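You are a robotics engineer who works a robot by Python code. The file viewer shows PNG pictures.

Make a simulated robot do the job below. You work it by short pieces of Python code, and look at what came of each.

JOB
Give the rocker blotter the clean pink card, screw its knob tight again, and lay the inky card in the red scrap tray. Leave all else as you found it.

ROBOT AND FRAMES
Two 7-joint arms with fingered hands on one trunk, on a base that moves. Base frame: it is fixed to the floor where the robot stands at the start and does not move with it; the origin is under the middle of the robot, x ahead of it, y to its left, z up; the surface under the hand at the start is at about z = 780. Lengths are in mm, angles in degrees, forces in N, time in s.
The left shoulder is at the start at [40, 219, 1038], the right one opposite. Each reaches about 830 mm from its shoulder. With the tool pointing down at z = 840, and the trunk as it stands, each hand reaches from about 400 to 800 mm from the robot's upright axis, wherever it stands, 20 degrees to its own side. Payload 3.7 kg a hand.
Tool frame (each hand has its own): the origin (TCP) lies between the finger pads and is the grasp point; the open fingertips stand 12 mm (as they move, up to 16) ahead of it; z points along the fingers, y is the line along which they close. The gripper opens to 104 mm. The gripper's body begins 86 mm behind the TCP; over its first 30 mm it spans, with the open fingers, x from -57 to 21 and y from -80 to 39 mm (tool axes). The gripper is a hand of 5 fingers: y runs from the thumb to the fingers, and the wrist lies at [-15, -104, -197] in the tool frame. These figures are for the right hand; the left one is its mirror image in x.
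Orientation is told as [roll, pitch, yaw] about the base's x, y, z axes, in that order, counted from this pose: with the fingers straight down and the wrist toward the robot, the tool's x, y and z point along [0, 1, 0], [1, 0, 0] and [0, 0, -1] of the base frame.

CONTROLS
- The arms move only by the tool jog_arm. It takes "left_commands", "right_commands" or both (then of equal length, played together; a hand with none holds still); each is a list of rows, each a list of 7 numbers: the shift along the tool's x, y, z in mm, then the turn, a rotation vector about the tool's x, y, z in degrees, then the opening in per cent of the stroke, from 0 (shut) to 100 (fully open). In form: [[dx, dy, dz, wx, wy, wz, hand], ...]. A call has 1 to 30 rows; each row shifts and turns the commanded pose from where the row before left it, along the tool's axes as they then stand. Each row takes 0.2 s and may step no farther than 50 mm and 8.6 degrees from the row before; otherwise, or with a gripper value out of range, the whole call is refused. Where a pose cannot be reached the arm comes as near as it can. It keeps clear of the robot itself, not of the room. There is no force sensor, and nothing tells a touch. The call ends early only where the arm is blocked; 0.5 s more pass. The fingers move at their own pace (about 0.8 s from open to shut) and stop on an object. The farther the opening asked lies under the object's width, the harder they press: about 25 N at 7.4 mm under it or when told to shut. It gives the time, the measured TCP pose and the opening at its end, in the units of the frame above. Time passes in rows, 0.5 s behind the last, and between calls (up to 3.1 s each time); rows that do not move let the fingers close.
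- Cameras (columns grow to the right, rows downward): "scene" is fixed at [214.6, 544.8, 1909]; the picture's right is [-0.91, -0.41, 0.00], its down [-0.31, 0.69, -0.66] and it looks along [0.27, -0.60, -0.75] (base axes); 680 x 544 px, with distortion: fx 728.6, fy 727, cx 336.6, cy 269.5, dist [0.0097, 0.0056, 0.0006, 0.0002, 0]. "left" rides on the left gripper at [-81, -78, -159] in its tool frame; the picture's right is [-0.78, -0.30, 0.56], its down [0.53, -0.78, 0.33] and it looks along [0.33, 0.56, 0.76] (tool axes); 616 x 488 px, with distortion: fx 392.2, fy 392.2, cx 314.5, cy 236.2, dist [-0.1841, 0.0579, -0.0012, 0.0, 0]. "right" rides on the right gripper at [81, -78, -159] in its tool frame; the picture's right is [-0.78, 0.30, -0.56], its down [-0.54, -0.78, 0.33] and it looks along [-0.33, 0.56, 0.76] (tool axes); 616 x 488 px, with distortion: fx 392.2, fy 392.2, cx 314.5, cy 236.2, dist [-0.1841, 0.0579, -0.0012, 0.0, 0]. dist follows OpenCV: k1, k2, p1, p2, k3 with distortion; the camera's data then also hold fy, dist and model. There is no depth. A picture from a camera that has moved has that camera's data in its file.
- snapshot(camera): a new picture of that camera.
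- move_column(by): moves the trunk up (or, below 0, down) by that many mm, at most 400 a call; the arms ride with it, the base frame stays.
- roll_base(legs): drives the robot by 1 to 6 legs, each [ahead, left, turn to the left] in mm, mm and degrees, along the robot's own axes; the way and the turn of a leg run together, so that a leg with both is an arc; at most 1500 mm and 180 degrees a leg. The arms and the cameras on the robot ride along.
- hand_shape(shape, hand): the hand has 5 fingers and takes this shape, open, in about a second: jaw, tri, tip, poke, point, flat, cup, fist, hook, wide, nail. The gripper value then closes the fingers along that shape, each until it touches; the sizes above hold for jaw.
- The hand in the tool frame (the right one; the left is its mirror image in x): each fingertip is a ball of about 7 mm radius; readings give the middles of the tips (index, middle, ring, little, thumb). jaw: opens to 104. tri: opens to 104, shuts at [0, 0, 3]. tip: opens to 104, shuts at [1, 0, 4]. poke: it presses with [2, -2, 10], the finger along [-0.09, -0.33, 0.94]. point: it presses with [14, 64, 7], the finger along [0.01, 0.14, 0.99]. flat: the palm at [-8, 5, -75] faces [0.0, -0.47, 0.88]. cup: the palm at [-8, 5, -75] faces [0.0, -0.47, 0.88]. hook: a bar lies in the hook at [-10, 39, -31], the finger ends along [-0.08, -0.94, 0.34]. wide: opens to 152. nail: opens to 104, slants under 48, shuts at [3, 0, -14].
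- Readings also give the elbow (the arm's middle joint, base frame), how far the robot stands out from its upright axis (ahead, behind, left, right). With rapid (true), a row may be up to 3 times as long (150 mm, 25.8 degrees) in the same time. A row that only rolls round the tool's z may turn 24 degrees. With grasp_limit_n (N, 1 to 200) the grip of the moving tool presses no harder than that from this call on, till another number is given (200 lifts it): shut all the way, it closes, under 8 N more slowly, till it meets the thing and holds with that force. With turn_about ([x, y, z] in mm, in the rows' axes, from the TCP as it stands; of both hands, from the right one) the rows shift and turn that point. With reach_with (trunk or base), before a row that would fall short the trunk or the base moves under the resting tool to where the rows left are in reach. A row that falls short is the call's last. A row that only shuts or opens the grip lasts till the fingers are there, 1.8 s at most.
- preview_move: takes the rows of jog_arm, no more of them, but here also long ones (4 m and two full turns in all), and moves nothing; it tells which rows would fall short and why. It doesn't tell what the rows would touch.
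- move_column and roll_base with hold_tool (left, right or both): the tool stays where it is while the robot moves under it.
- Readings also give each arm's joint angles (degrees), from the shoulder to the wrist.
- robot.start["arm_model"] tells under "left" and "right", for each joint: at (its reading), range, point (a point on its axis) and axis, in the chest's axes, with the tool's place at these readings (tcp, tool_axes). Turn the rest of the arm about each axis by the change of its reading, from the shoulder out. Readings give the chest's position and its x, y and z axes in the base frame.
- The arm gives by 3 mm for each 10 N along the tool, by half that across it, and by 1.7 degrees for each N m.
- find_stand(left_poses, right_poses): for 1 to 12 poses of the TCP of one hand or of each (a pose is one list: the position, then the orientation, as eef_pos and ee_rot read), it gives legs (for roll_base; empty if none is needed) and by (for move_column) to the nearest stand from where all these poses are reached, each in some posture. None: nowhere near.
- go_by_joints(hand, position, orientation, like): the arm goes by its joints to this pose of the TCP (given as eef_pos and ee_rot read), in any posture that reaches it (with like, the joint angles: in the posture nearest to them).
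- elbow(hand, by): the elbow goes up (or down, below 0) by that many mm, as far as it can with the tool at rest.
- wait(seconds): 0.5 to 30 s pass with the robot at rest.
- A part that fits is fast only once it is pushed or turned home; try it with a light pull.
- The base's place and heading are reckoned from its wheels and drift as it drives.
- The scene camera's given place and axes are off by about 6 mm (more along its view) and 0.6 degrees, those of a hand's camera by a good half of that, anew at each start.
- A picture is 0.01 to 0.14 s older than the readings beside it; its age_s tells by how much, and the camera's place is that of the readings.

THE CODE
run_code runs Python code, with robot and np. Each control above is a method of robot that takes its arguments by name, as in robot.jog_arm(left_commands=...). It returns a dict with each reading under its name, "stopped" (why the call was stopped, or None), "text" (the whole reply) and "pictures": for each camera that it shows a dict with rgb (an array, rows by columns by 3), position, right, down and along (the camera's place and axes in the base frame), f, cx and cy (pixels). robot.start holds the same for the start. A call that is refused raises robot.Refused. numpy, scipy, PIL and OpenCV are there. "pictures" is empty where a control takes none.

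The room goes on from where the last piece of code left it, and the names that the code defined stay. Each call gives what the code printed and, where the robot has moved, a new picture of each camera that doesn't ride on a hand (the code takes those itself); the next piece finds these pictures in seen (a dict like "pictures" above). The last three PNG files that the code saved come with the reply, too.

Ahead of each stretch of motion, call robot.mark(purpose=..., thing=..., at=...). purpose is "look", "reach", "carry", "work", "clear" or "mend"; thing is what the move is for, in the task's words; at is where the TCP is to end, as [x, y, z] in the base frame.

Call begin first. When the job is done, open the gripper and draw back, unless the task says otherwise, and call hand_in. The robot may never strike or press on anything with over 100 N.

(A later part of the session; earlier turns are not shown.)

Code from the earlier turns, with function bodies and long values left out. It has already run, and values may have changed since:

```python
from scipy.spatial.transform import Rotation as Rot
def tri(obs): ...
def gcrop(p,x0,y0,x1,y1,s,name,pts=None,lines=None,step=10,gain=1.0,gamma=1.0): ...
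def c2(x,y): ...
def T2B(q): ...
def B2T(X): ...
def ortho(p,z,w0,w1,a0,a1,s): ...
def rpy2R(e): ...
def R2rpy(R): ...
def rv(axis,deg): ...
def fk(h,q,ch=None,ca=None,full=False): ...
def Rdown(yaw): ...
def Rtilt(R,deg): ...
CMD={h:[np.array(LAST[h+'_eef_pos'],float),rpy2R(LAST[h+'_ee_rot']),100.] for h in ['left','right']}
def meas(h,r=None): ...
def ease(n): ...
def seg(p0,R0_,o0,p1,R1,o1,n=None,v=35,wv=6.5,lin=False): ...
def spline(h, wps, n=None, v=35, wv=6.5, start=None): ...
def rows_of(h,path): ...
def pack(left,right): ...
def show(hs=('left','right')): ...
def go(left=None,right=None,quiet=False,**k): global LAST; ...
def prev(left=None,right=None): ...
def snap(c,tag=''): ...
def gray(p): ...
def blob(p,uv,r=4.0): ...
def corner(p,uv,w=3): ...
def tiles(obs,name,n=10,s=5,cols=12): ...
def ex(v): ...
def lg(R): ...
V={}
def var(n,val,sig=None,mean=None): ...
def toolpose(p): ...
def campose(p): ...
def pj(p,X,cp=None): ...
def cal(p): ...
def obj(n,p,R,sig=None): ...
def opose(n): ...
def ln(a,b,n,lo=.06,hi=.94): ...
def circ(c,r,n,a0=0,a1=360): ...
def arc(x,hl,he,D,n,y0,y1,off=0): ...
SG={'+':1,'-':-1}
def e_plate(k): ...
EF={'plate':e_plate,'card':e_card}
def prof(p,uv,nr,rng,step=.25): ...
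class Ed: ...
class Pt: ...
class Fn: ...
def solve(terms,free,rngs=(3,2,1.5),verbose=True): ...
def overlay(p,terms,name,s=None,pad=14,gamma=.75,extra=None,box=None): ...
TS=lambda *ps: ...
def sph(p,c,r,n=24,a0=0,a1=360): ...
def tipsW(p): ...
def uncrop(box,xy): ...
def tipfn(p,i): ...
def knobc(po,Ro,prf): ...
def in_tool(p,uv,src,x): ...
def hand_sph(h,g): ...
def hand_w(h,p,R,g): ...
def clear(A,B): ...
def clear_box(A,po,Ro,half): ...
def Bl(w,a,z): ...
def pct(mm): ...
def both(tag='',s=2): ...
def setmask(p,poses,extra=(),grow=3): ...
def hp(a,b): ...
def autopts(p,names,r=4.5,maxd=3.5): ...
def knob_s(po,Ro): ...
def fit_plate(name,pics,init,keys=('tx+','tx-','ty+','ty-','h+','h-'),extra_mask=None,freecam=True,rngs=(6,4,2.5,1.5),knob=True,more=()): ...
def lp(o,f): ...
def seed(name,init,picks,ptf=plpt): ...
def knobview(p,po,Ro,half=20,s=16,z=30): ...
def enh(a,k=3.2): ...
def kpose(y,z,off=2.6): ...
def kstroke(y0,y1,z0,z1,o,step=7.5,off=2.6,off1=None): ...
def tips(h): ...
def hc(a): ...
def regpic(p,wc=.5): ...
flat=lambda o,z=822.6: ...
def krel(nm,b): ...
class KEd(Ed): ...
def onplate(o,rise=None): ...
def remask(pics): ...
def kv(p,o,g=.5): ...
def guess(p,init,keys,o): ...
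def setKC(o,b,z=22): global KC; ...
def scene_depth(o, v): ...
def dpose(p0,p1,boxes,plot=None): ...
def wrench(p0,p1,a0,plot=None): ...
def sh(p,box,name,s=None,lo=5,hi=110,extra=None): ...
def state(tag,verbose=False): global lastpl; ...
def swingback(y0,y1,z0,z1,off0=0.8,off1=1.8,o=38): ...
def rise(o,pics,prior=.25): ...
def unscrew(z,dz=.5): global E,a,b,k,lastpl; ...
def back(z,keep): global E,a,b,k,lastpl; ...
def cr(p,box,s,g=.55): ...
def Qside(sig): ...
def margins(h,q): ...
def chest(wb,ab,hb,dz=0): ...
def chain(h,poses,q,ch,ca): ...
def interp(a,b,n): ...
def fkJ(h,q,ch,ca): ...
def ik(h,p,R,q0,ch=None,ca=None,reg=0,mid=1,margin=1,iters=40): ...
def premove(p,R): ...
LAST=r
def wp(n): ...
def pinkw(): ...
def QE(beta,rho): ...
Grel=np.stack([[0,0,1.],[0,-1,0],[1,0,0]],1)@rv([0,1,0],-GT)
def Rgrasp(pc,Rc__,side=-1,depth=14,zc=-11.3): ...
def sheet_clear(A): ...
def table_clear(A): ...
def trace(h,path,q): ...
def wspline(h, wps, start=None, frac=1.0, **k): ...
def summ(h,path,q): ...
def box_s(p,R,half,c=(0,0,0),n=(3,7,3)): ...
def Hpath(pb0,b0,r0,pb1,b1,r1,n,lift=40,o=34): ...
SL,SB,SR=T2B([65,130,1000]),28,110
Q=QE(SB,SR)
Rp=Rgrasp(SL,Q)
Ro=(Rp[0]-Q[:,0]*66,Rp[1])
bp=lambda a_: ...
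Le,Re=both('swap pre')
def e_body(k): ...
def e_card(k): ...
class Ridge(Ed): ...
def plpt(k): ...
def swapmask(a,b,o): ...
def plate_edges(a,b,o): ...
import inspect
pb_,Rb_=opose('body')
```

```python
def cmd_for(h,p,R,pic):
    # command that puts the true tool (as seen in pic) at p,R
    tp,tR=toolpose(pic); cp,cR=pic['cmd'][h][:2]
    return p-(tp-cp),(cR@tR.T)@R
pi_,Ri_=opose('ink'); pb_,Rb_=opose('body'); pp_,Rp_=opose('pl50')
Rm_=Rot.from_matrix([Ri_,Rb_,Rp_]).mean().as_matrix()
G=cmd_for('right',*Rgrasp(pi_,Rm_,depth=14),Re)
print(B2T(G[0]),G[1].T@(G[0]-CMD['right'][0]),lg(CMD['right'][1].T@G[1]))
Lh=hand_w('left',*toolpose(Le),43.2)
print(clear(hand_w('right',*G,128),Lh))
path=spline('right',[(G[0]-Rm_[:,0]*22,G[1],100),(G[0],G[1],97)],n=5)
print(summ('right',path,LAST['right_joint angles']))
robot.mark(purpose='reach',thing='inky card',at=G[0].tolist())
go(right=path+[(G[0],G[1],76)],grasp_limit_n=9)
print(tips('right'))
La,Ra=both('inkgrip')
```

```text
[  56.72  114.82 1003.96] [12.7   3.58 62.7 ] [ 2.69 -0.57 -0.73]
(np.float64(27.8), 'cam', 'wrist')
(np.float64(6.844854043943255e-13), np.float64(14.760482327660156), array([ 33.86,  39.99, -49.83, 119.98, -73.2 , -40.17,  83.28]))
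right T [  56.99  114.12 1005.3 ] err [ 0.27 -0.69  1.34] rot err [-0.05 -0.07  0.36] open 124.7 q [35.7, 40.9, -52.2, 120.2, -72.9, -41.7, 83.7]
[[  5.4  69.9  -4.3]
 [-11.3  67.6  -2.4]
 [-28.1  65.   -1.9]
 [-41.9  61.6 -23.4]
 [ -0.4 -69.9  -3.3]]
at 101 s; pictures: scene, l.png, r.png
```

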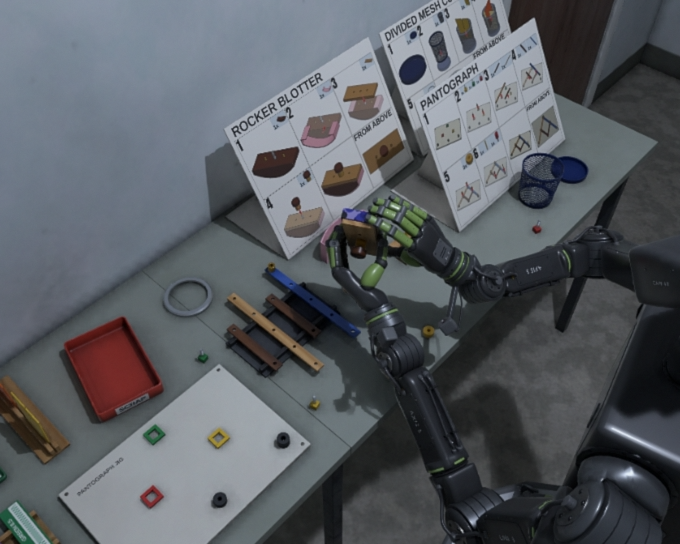

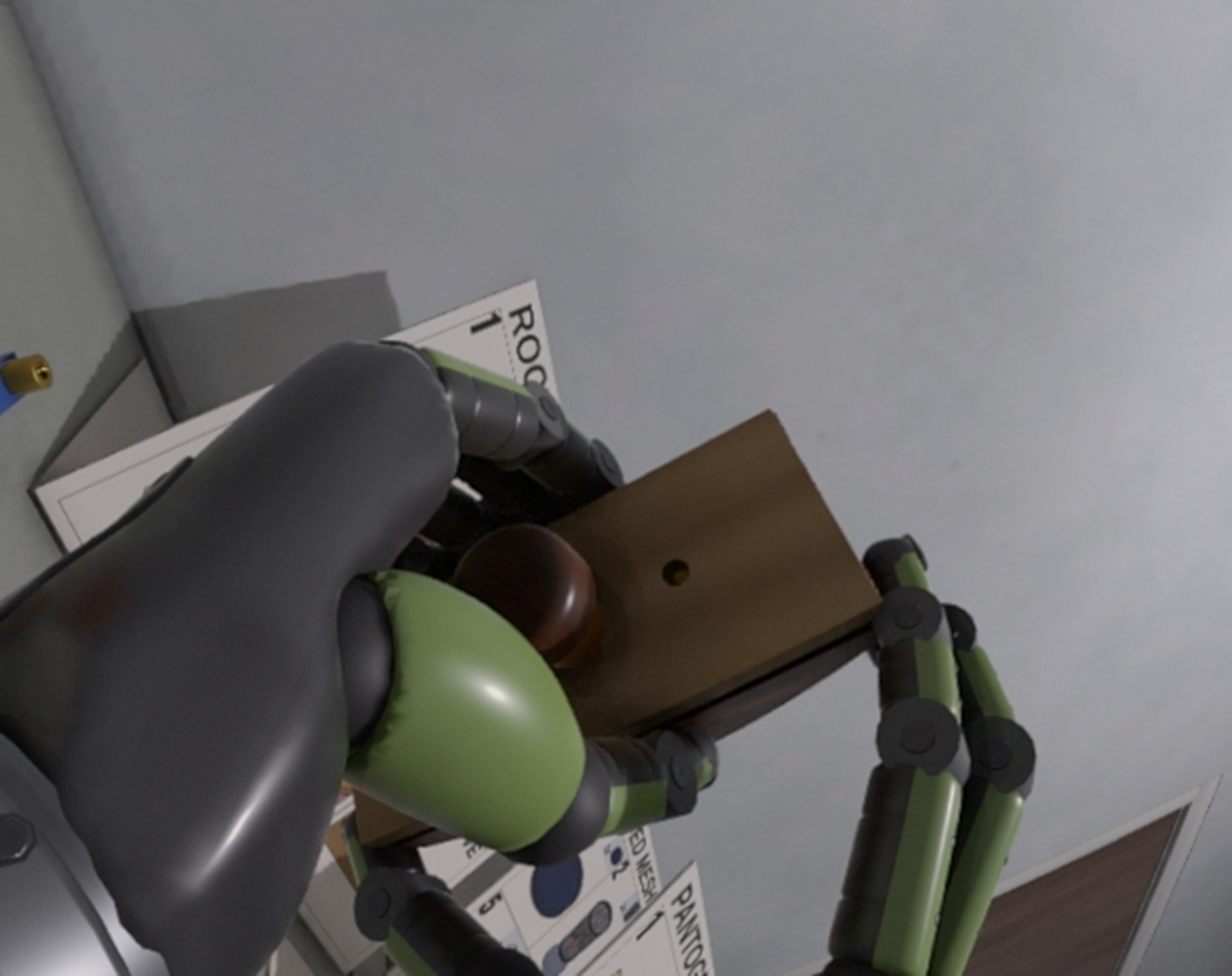

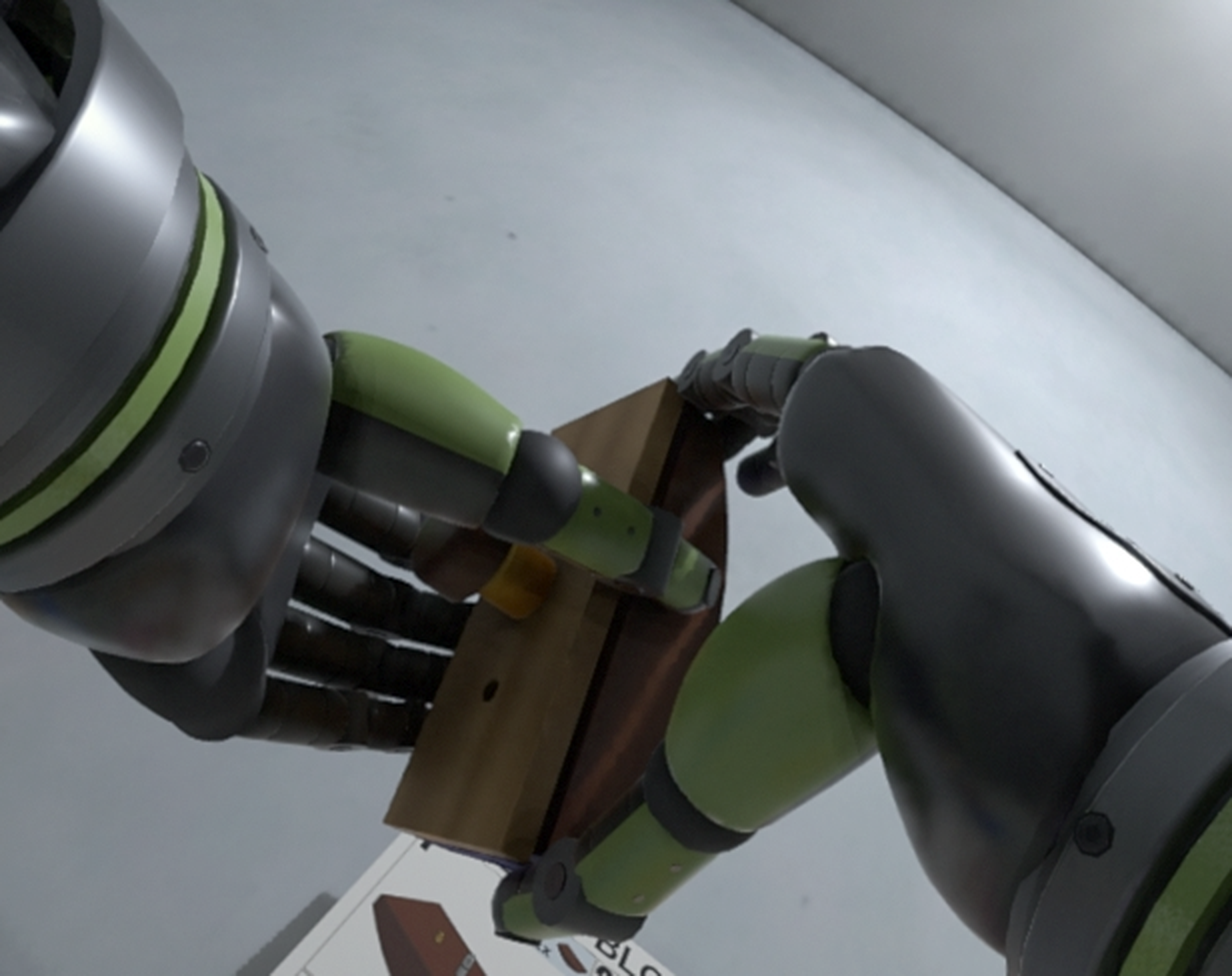

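```python
sh(Ra,(170,380,340,488),'a.png',hi=130)
sh(Ra,(290,150,420,290),'b.png',hi=110)
S=seen['scene']; gcrop(S,310,185,420,275,10,'c.png',gamma=.7)
```

```text
at 101 s; pictures: a.png, b.png, c.png
```

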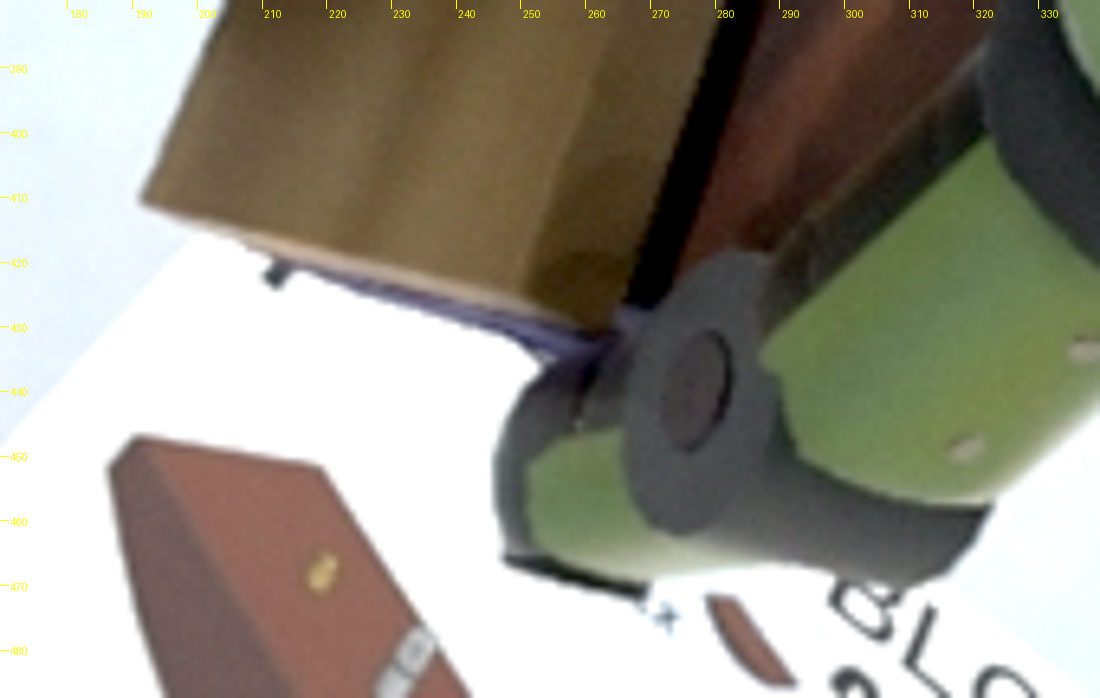

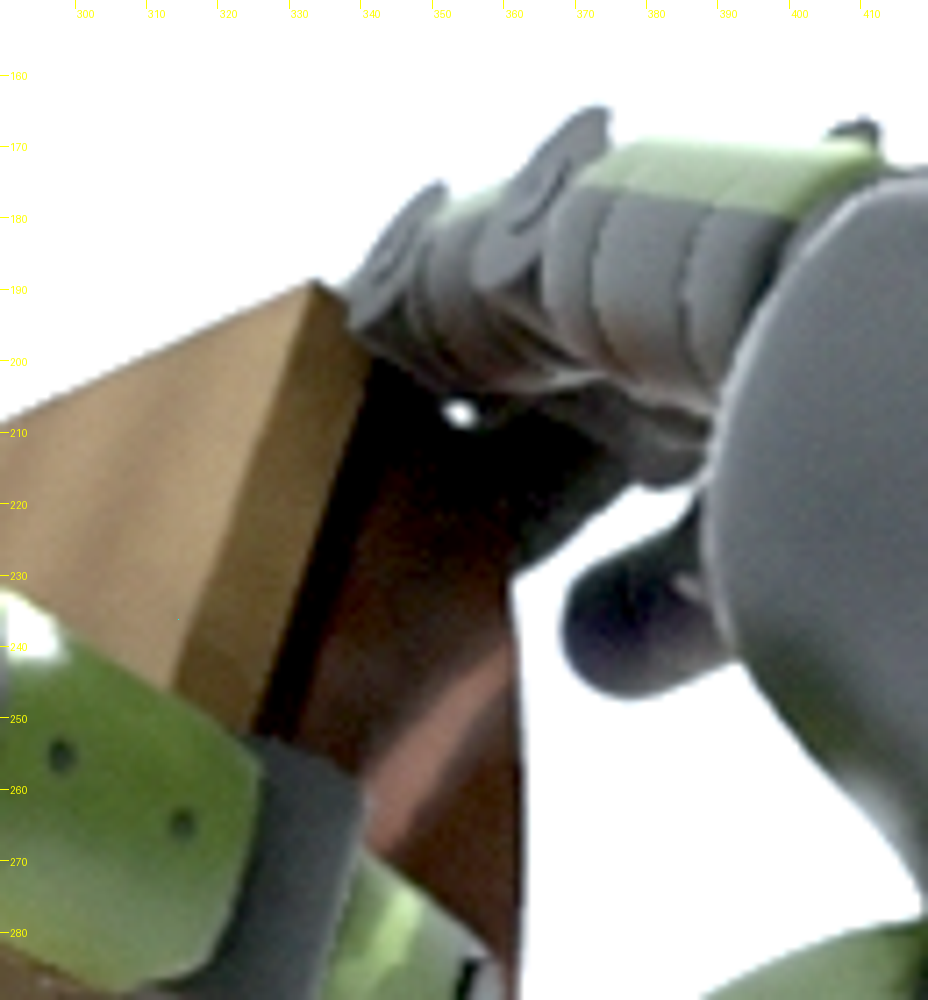

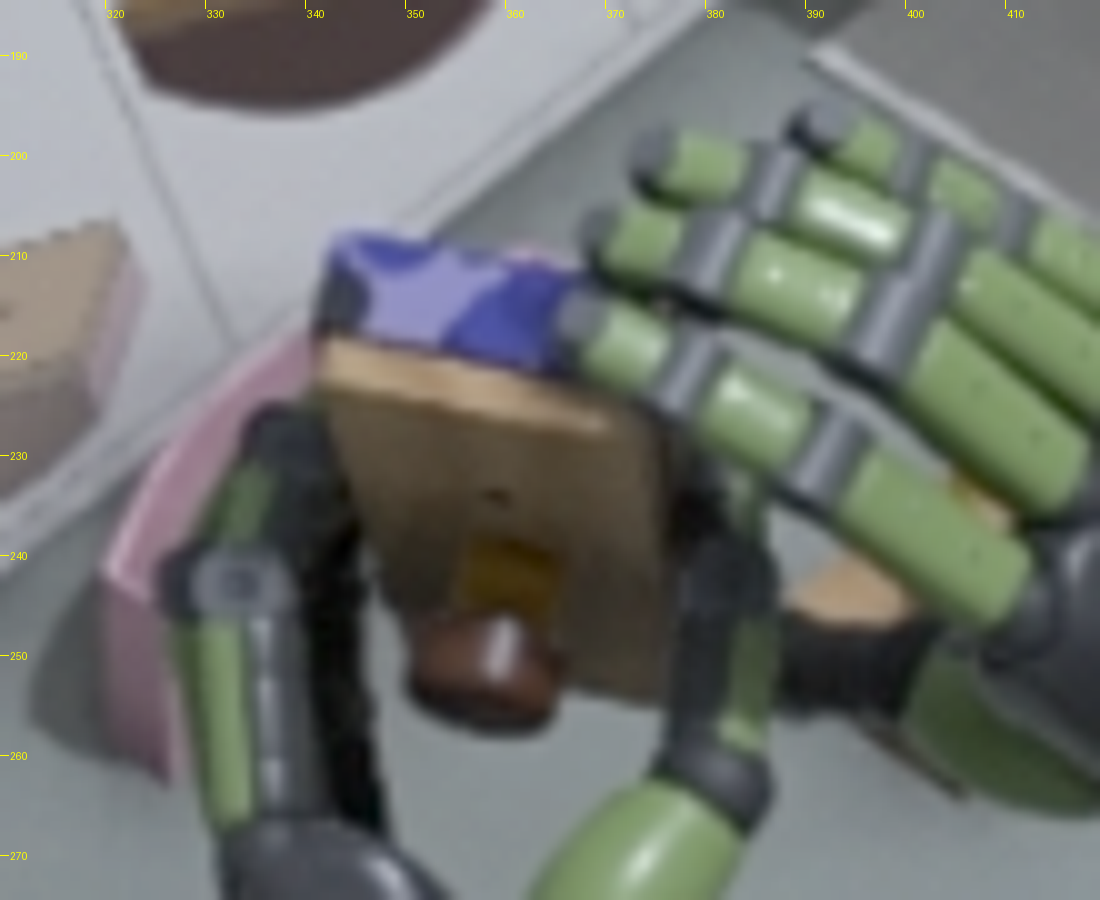

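```python
def hp2(a,b): return {'left':(*toolpose(a),a['rd']['left_opening']),'right':(*toolpose(b),b['rd']['right_opening'])}
obj('pl51',*opose('pl50'),[5]*3+[3]*3)
swapmask(La,Ra,'pl51')
E=[Ed(La,'pl51','plate',k) for k in ('tx+','h-')]+[Ed(La,'pl51','plate','tx-',.03,.4),Ed(La,'pl51','plate','ty-',.3,1)]+[Ed(Ra,'pl51','plate',k) for k in ('tx-','ty-','ty+','h+')]+[Ed(Ra,'pl51','plate','tx+',.62,1),Ed(Ra,'pl51','plate','bx-',.1,.9)]
solve(E,['o_pl51']+TS(La,Ra),(5,3,2,1.5))
p_,R_=opose('pl51'); print(Q.T@(p_-SL),lg(Q.T@R_))
# body follows the plate
p0_,R0__=opose('pl50'); pb_,Rb_=opose('body'); obj('body2',p_+R_@R0__.T@(pb_-p0_),R_@R0__.T@Rb_,[1]*3+[1]*3)
pb2,Rb2=opose('body2')
print('right tips in body',(tipsW(Ra)-pb2)@Rb2)
print('thumb IP',in_tool(Ra,(276,440),Ra,11),'index DIP',in_tool(Ra,(344,185),Ra,13))
def cardlines(pc,Rc_,keys):
    return [pc+EF['card'](k)[0]@Rc_.T for k in keys]
ck=['arc:-','arc:+','cor:-','cor:+','cor2:-','cor2:+','tab:--','tab:-+','end:--','end:-+','end:+-','end:++']
ex_=cardlines(pb2+Rb2@[5,0,2.7],Rb2,ck)
overlay(Ra,E,'a.png',extra=ex_,gamma=.6)
S=dict(seen['scene']); S['cam']='scene'; S['id']=-1
try:
    overlay(S,[],'b.png',extra=cardlines(pb2+Rb2@[5,0,2.7],Rb2,['cor:-','cor2:-','end:+-','end:--'])+[p_+EF['plate'](k)[0]@R_.T for k in ('tx+','tx-','ty-','by-')],box=(325,195,395,265))
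except Exception as e: print(e)
overlay(La,E,'c.png',extra=ex_,gamma=.6)
```

```text
n 124 median px 0.113 rms 0.252
[0.13 0.7  7.79] [-1.64  1.25  1.76]
right tips in body [[-18.2  -70.16  -4.08]
 [-19.05 -67.39 -20.79]
 [-21.3  -64.34 -37.37]
 [-44.78 -60.86 -47.42]
 [-19.4   69.75  -5.98]]
thumb IP [ 11.   -67.27 -29.41] index DIP [ 13.    69.27 -15.65]
at 101 s; pictures: a.png, b.png, c.png
```

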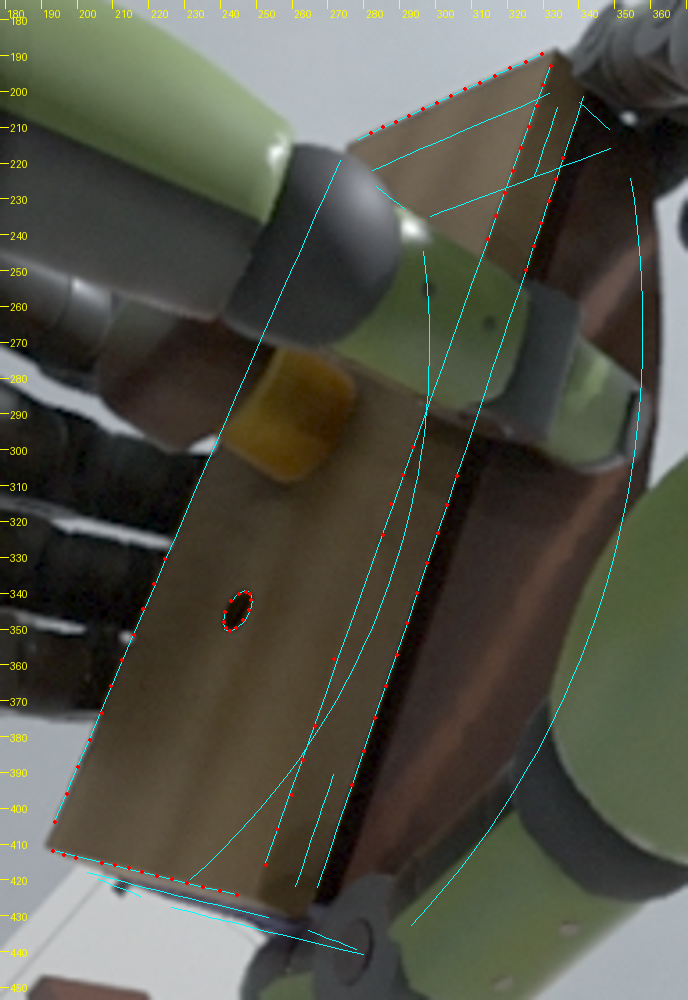

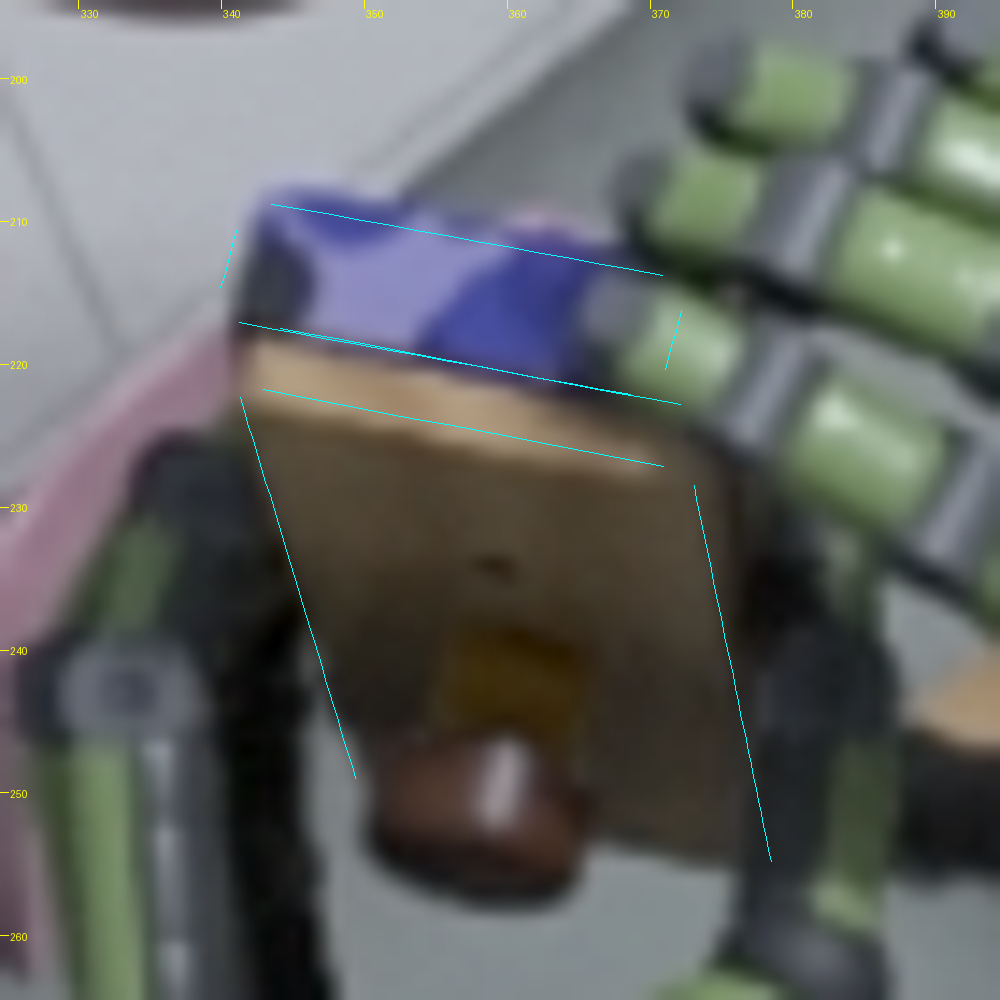

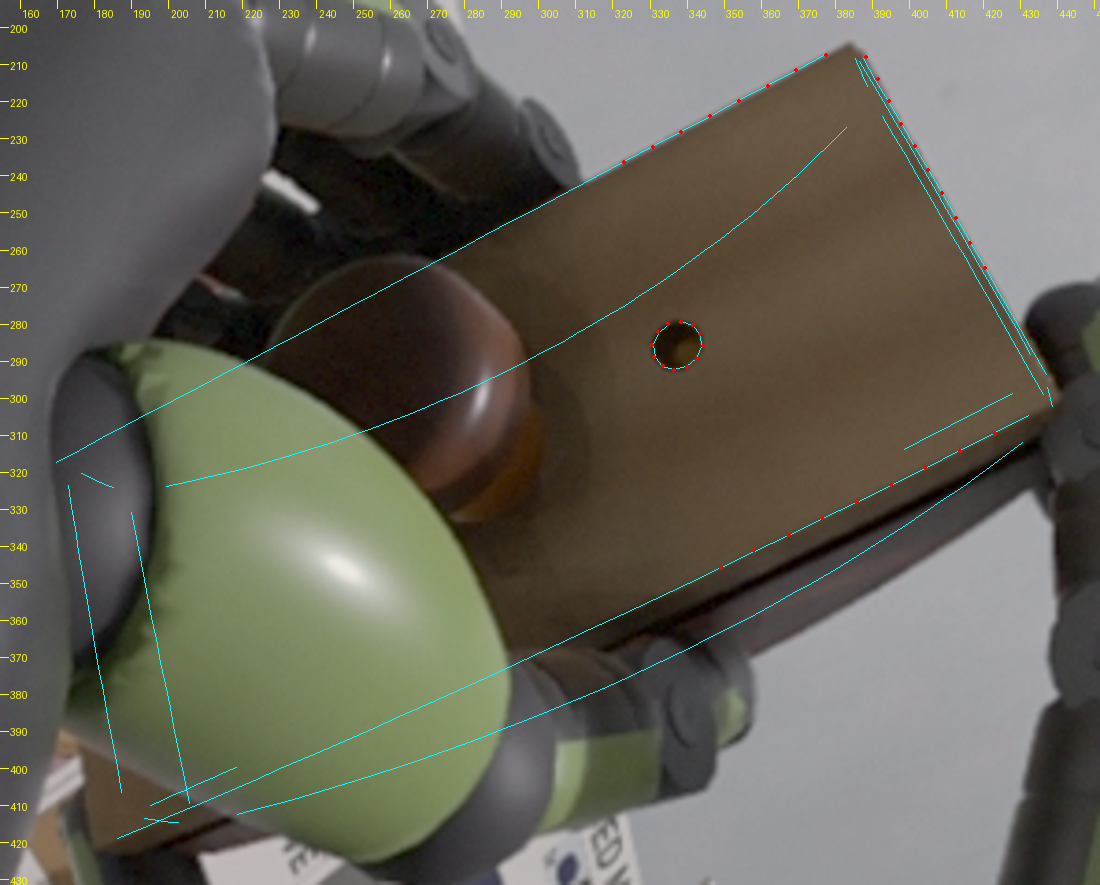

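```python
ax=Rm_[:,0].copy()
P1=CMD['right'][0]-ax*25
robot.mark(purpose='work',thing='inky card',at=(CMD['right'][0]-ax*75).tolist())
go(right=seg(*CMD['right'],P1,CMD['right'][1],76,n=4))
print(tips('right'))
La,Ra=both('inkpull')
```

```text
right T [  34.91  104.46 1004.7 ] err [ 0.5   0.89 -0.28] rot err [0.02 0.03 0.25] open 122.6 q [33.5, 43.9, -52.5, 125.3, -71.9, -43.9, 81.9]
[[  6.4  70.8  -3.9]
 [-10.7  66.1  -1.2]
 [-27.8  62.1   0.1]
 [-43.1  60.5 -21. ]
 [ -0.4 -67.7  -3.6]]
at 102 s; pictures: scene, l.png, r.png
```

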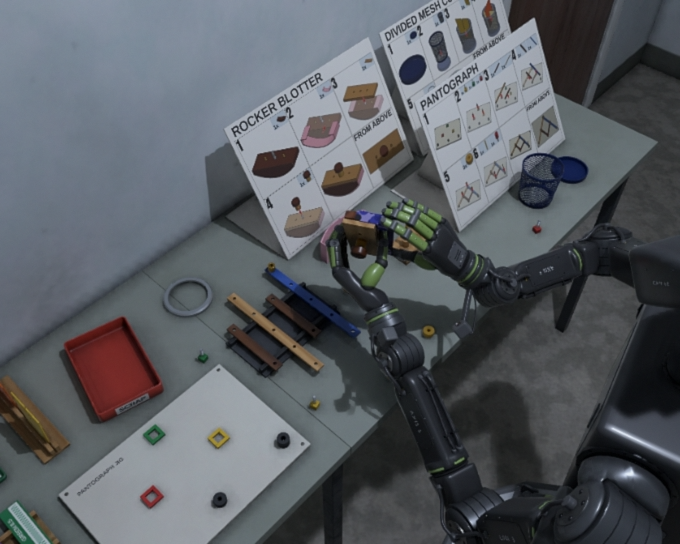

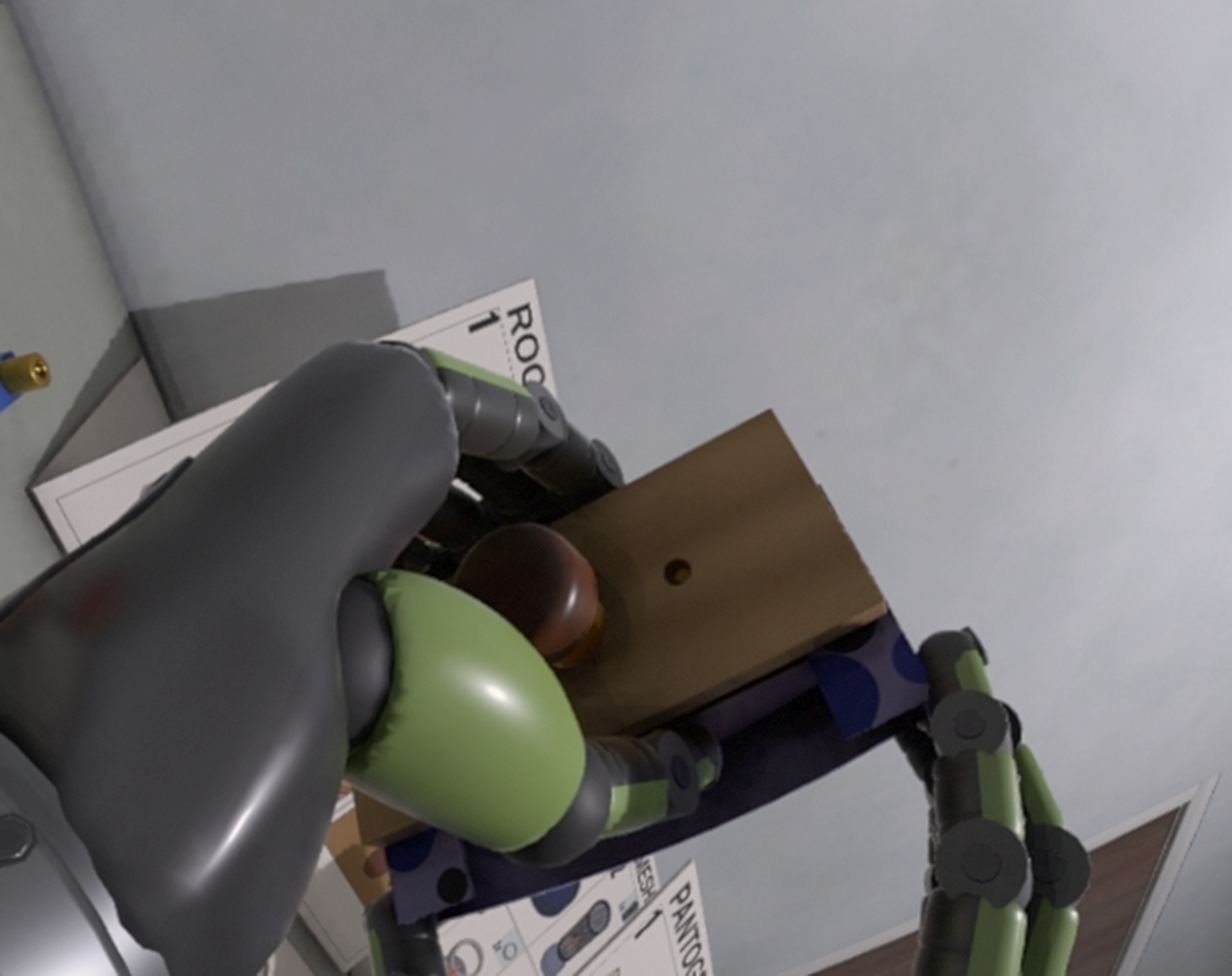

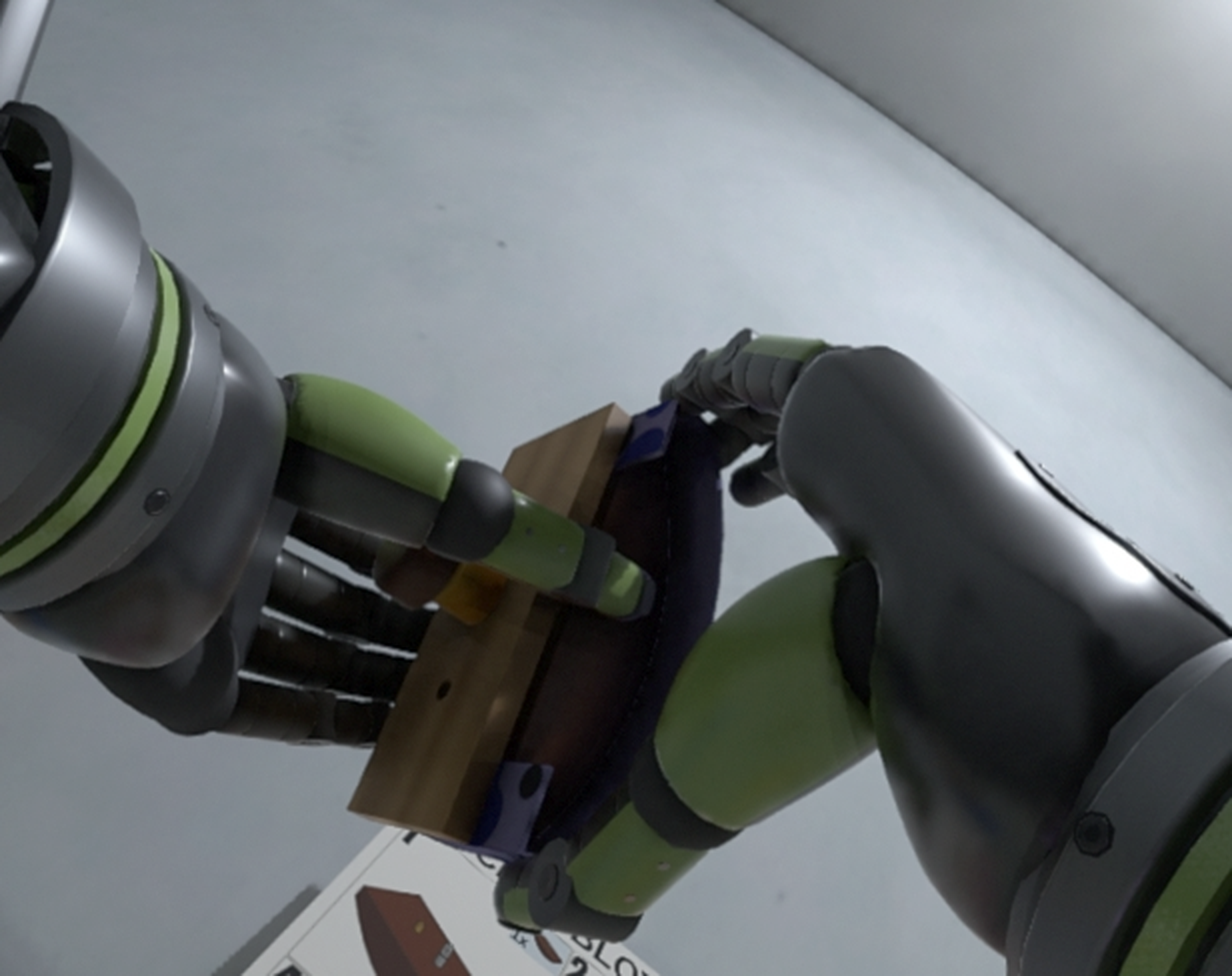

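```python
obj('pl52',*opose('pl50'),[5]*3+[3]*3)
swapmask(La,Ra,'pl52')
E=[Ed(La,'pl52','plate',k) for k in ('tx+','h-')]+[Ed(La,'pl52','plate','tx-',.03,.4),Ed(La,'pl52','plate','ty-',.7,1)]+[Ed(Ra,'pl52','plate',k) for k in ('tx-','ty-','ty+','h+')]+[Ed(Ra,'pl52','plate','tx+',.62,1),Ed(Ra,'pl52','plate','bx-',.2,.8)]
solve(E,['o_pl52']+TS(La,Ra),(5,3,2,1.5))
p_,R_=opose('pl52'); print(Q.T@(p_-SL),lg(Q.T@R_))
obj('ink2',p_+R_@[-20,0,-7.8],R_,[10,2,2,2,2,2])
def cpt(k):
    def f():
        hl,hw,he,D,tl,t=V['card']; sx=SG[k[1]]; sy=SG[k[2]]
        return {'c':[sx*hw,sy*hl,0],'t':[sx*hw,sy*(hl-tl),0],'e':[sx*hw,sy*hl,-he]}[k[0]]
    return f
pk=[(La,'t--',c2(846,737)),(La,'c--',c2(932,695)),(La,'c-+',c2(400,924)),(La,'t-+',c2(475,899)),(Ra,'t-+',c2(547,764)),(Ra,'c--',c2(673,402)),(Ra,'t--',c2(661,455))]
solve([Pt(p,k,uv,1.0,lp('ink2',cpt(k))) for p,k,uv in pk],['o_ink2'],(1,))
Ec=[Ed(La,'ink2','card','arc:-',.0,.9),Ed(La,'ink2','card','tip:-',0,.4),Ed(La,'ink2','card','tip:+',0,.3),Ed(La,'ink2','card','cor:-',.1,.35),Ed(La,'ink2','card','cor:+',0,.35),Ed(Ra,'ink2','card','arc:-',.1,.45),Ed(Ra,'ink2','card','tip:+',0,.35),Ed(Ra,'ink2','card','tip:-',0,.35),Ed(Ra,'ink2','card','tab:-+'),Ed(Ra,'ink2','card','tab:--'),Ed(La,'ink2','card','tab:--'),Ed(La,'ink2','card','tab:-+')]
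solve(Ec,['o_ink2'],(2.5,1.5,1.2))
pc,Rc_=opose('ink2'); print('card in plate',R_.T@(pc-p_),lg(R_.T@Rc_))
print('tips in card',(tipsW(Ra)-pc)@Rc_)
tp,tR=toolpose(Ra); print('card in tool',tR.T@(pc-tp),lg(Grel@tR.T@Rc_))
overlay(Ra,E+Ec,'a.png',gamma=.55); overlay(La,E+Ec,'b.png',gamma=.55)
```

```text
n 117 median px 0.141 rms 0.24
[-0.38 -0.19  7.68] [-1.09  1.21  2.08]
n 14 median px 0.946 rms 1.312
n 97 median px 0.205 rms 0.35
card in plate [-19.46  -0.7   -8.63] [ 0.72 -0.78 -0.66]
tips in card [[-21.41 -69.61  -2.9 ]
 [-21.79 -64.88 -20.2 ]
 [-23.54 -60.87 -37.26]
 [-46.98 -59.75 -48.7 ]
 [-25.31  68.85  -9.31]]
card in tool [13.03  1.67 18.22] [-0.14  0.11 -1.25]
at 102 s; pictures: a.png, b.png
```

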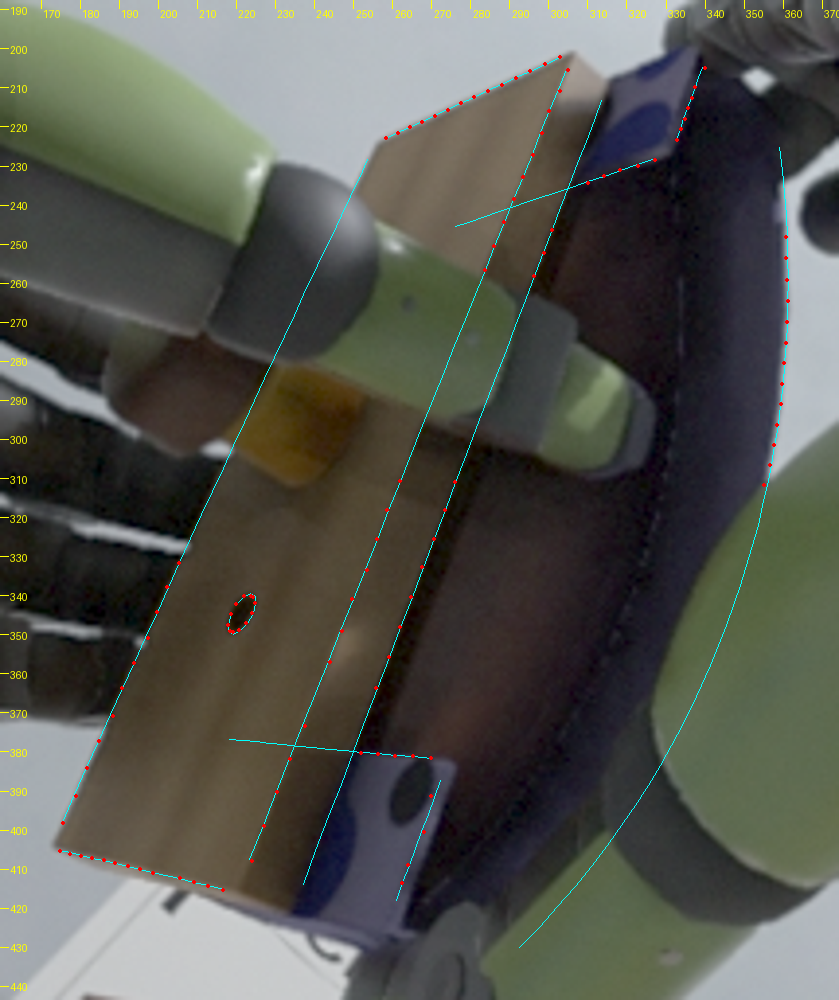

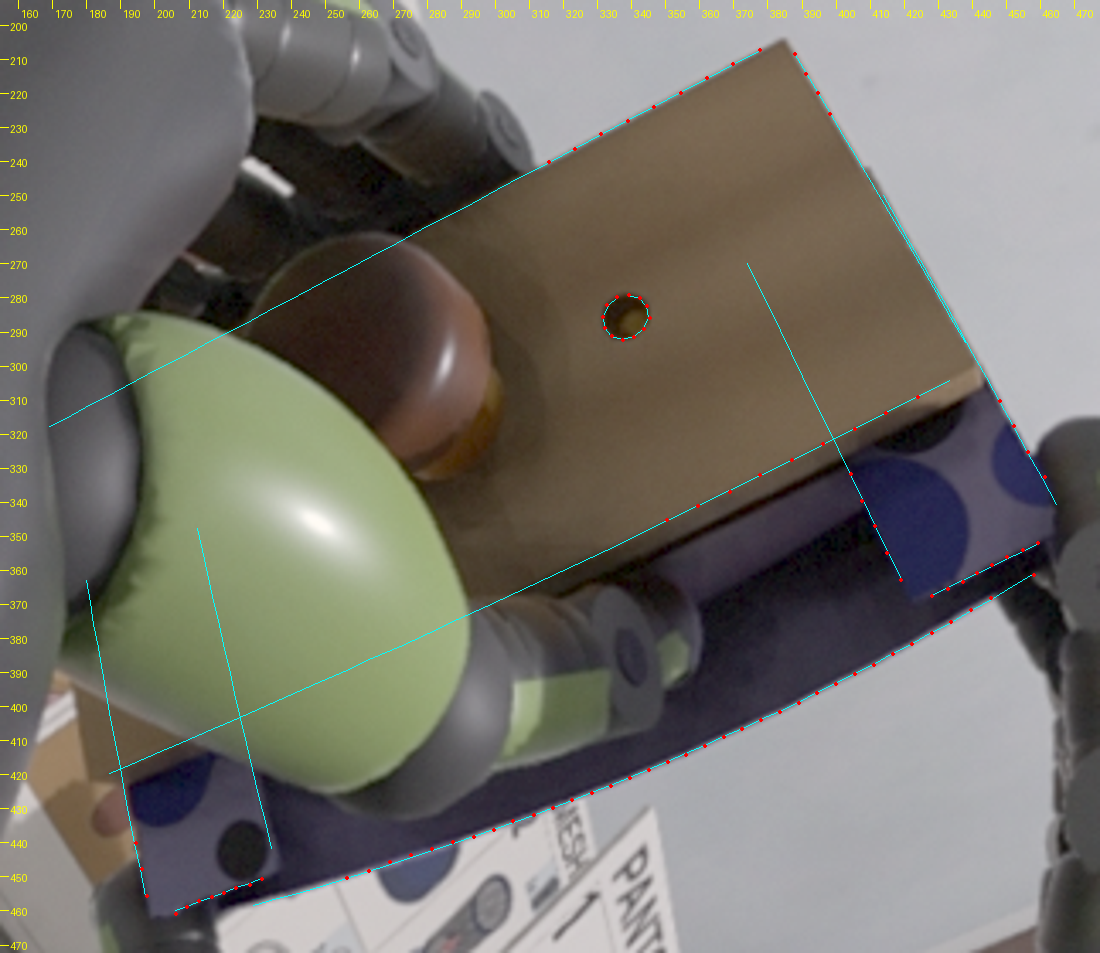

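```python
Rm2=Rot.from_matrix([Rc_,R_,Rm_]).mean().as_matrix()
g=Rgrasp(pc+Rm2[:,1]*1.6,Rm2,depth=15.5)
G=cmd_for('right',*g,Ra)
print(G[1].T@(G[0]-CMD['right'][0]),lg(CMD['right'][1].T@G[1]))
p0,R0c,_=CMD['right']
path=[(p0,R0c,90)]+seg(p0,R0c,90,G[0],G[1],90,n=2)+[(G[0],G[1],90)]
robot.mark(purpose='mend',thing='inky card',at=G[0].tolist())
go(right=path,grasp_limit_n=7)
print(tips('right'))
go(right=[(G[0],G[1],76)],grasp_limit_n=7)
print(tips('right'))
La,Ra=both('inkgrip2')
```

```text
[ 0.13 -0.07  9.29] [-0.69 -0.34 -0.28]
right T [  43.83  106.48 1004.4 ] err [ 0.57  0.09 -0.77] rot err [ 0.03  0.08 -0.13] open 138.5 q [34.2, 42.7, -52.3, 123.0, -73.5, -43.3, 83.1]
[[  6.2  74.9  -7.6]
 [-10.5  75.3  -6.5]
 [-28.3  76.9 -10.9]
 [-43.1  68.6 -29. ]
 [  0.5 -75.8  -7.9]]
right T [  43.61  106.19 1004.  ] err [ 0.34 -0.19 -1.17] rot err [-0.09  0.11 -0.35] open 129.6 q [34.2, 42.7, -52.3, 123.1, -73.5, -43.3, 83.0]
[[  6.   70.7  -5.8]
 [-11.4  71.3  -3.1]
 [-28.   67.9  -4.9]
 [-43.2  64.9 -25.4]
 [ -0.1 -69.9  -3.9]]
at 105 s; pictures: scene, l.png, r.png
```

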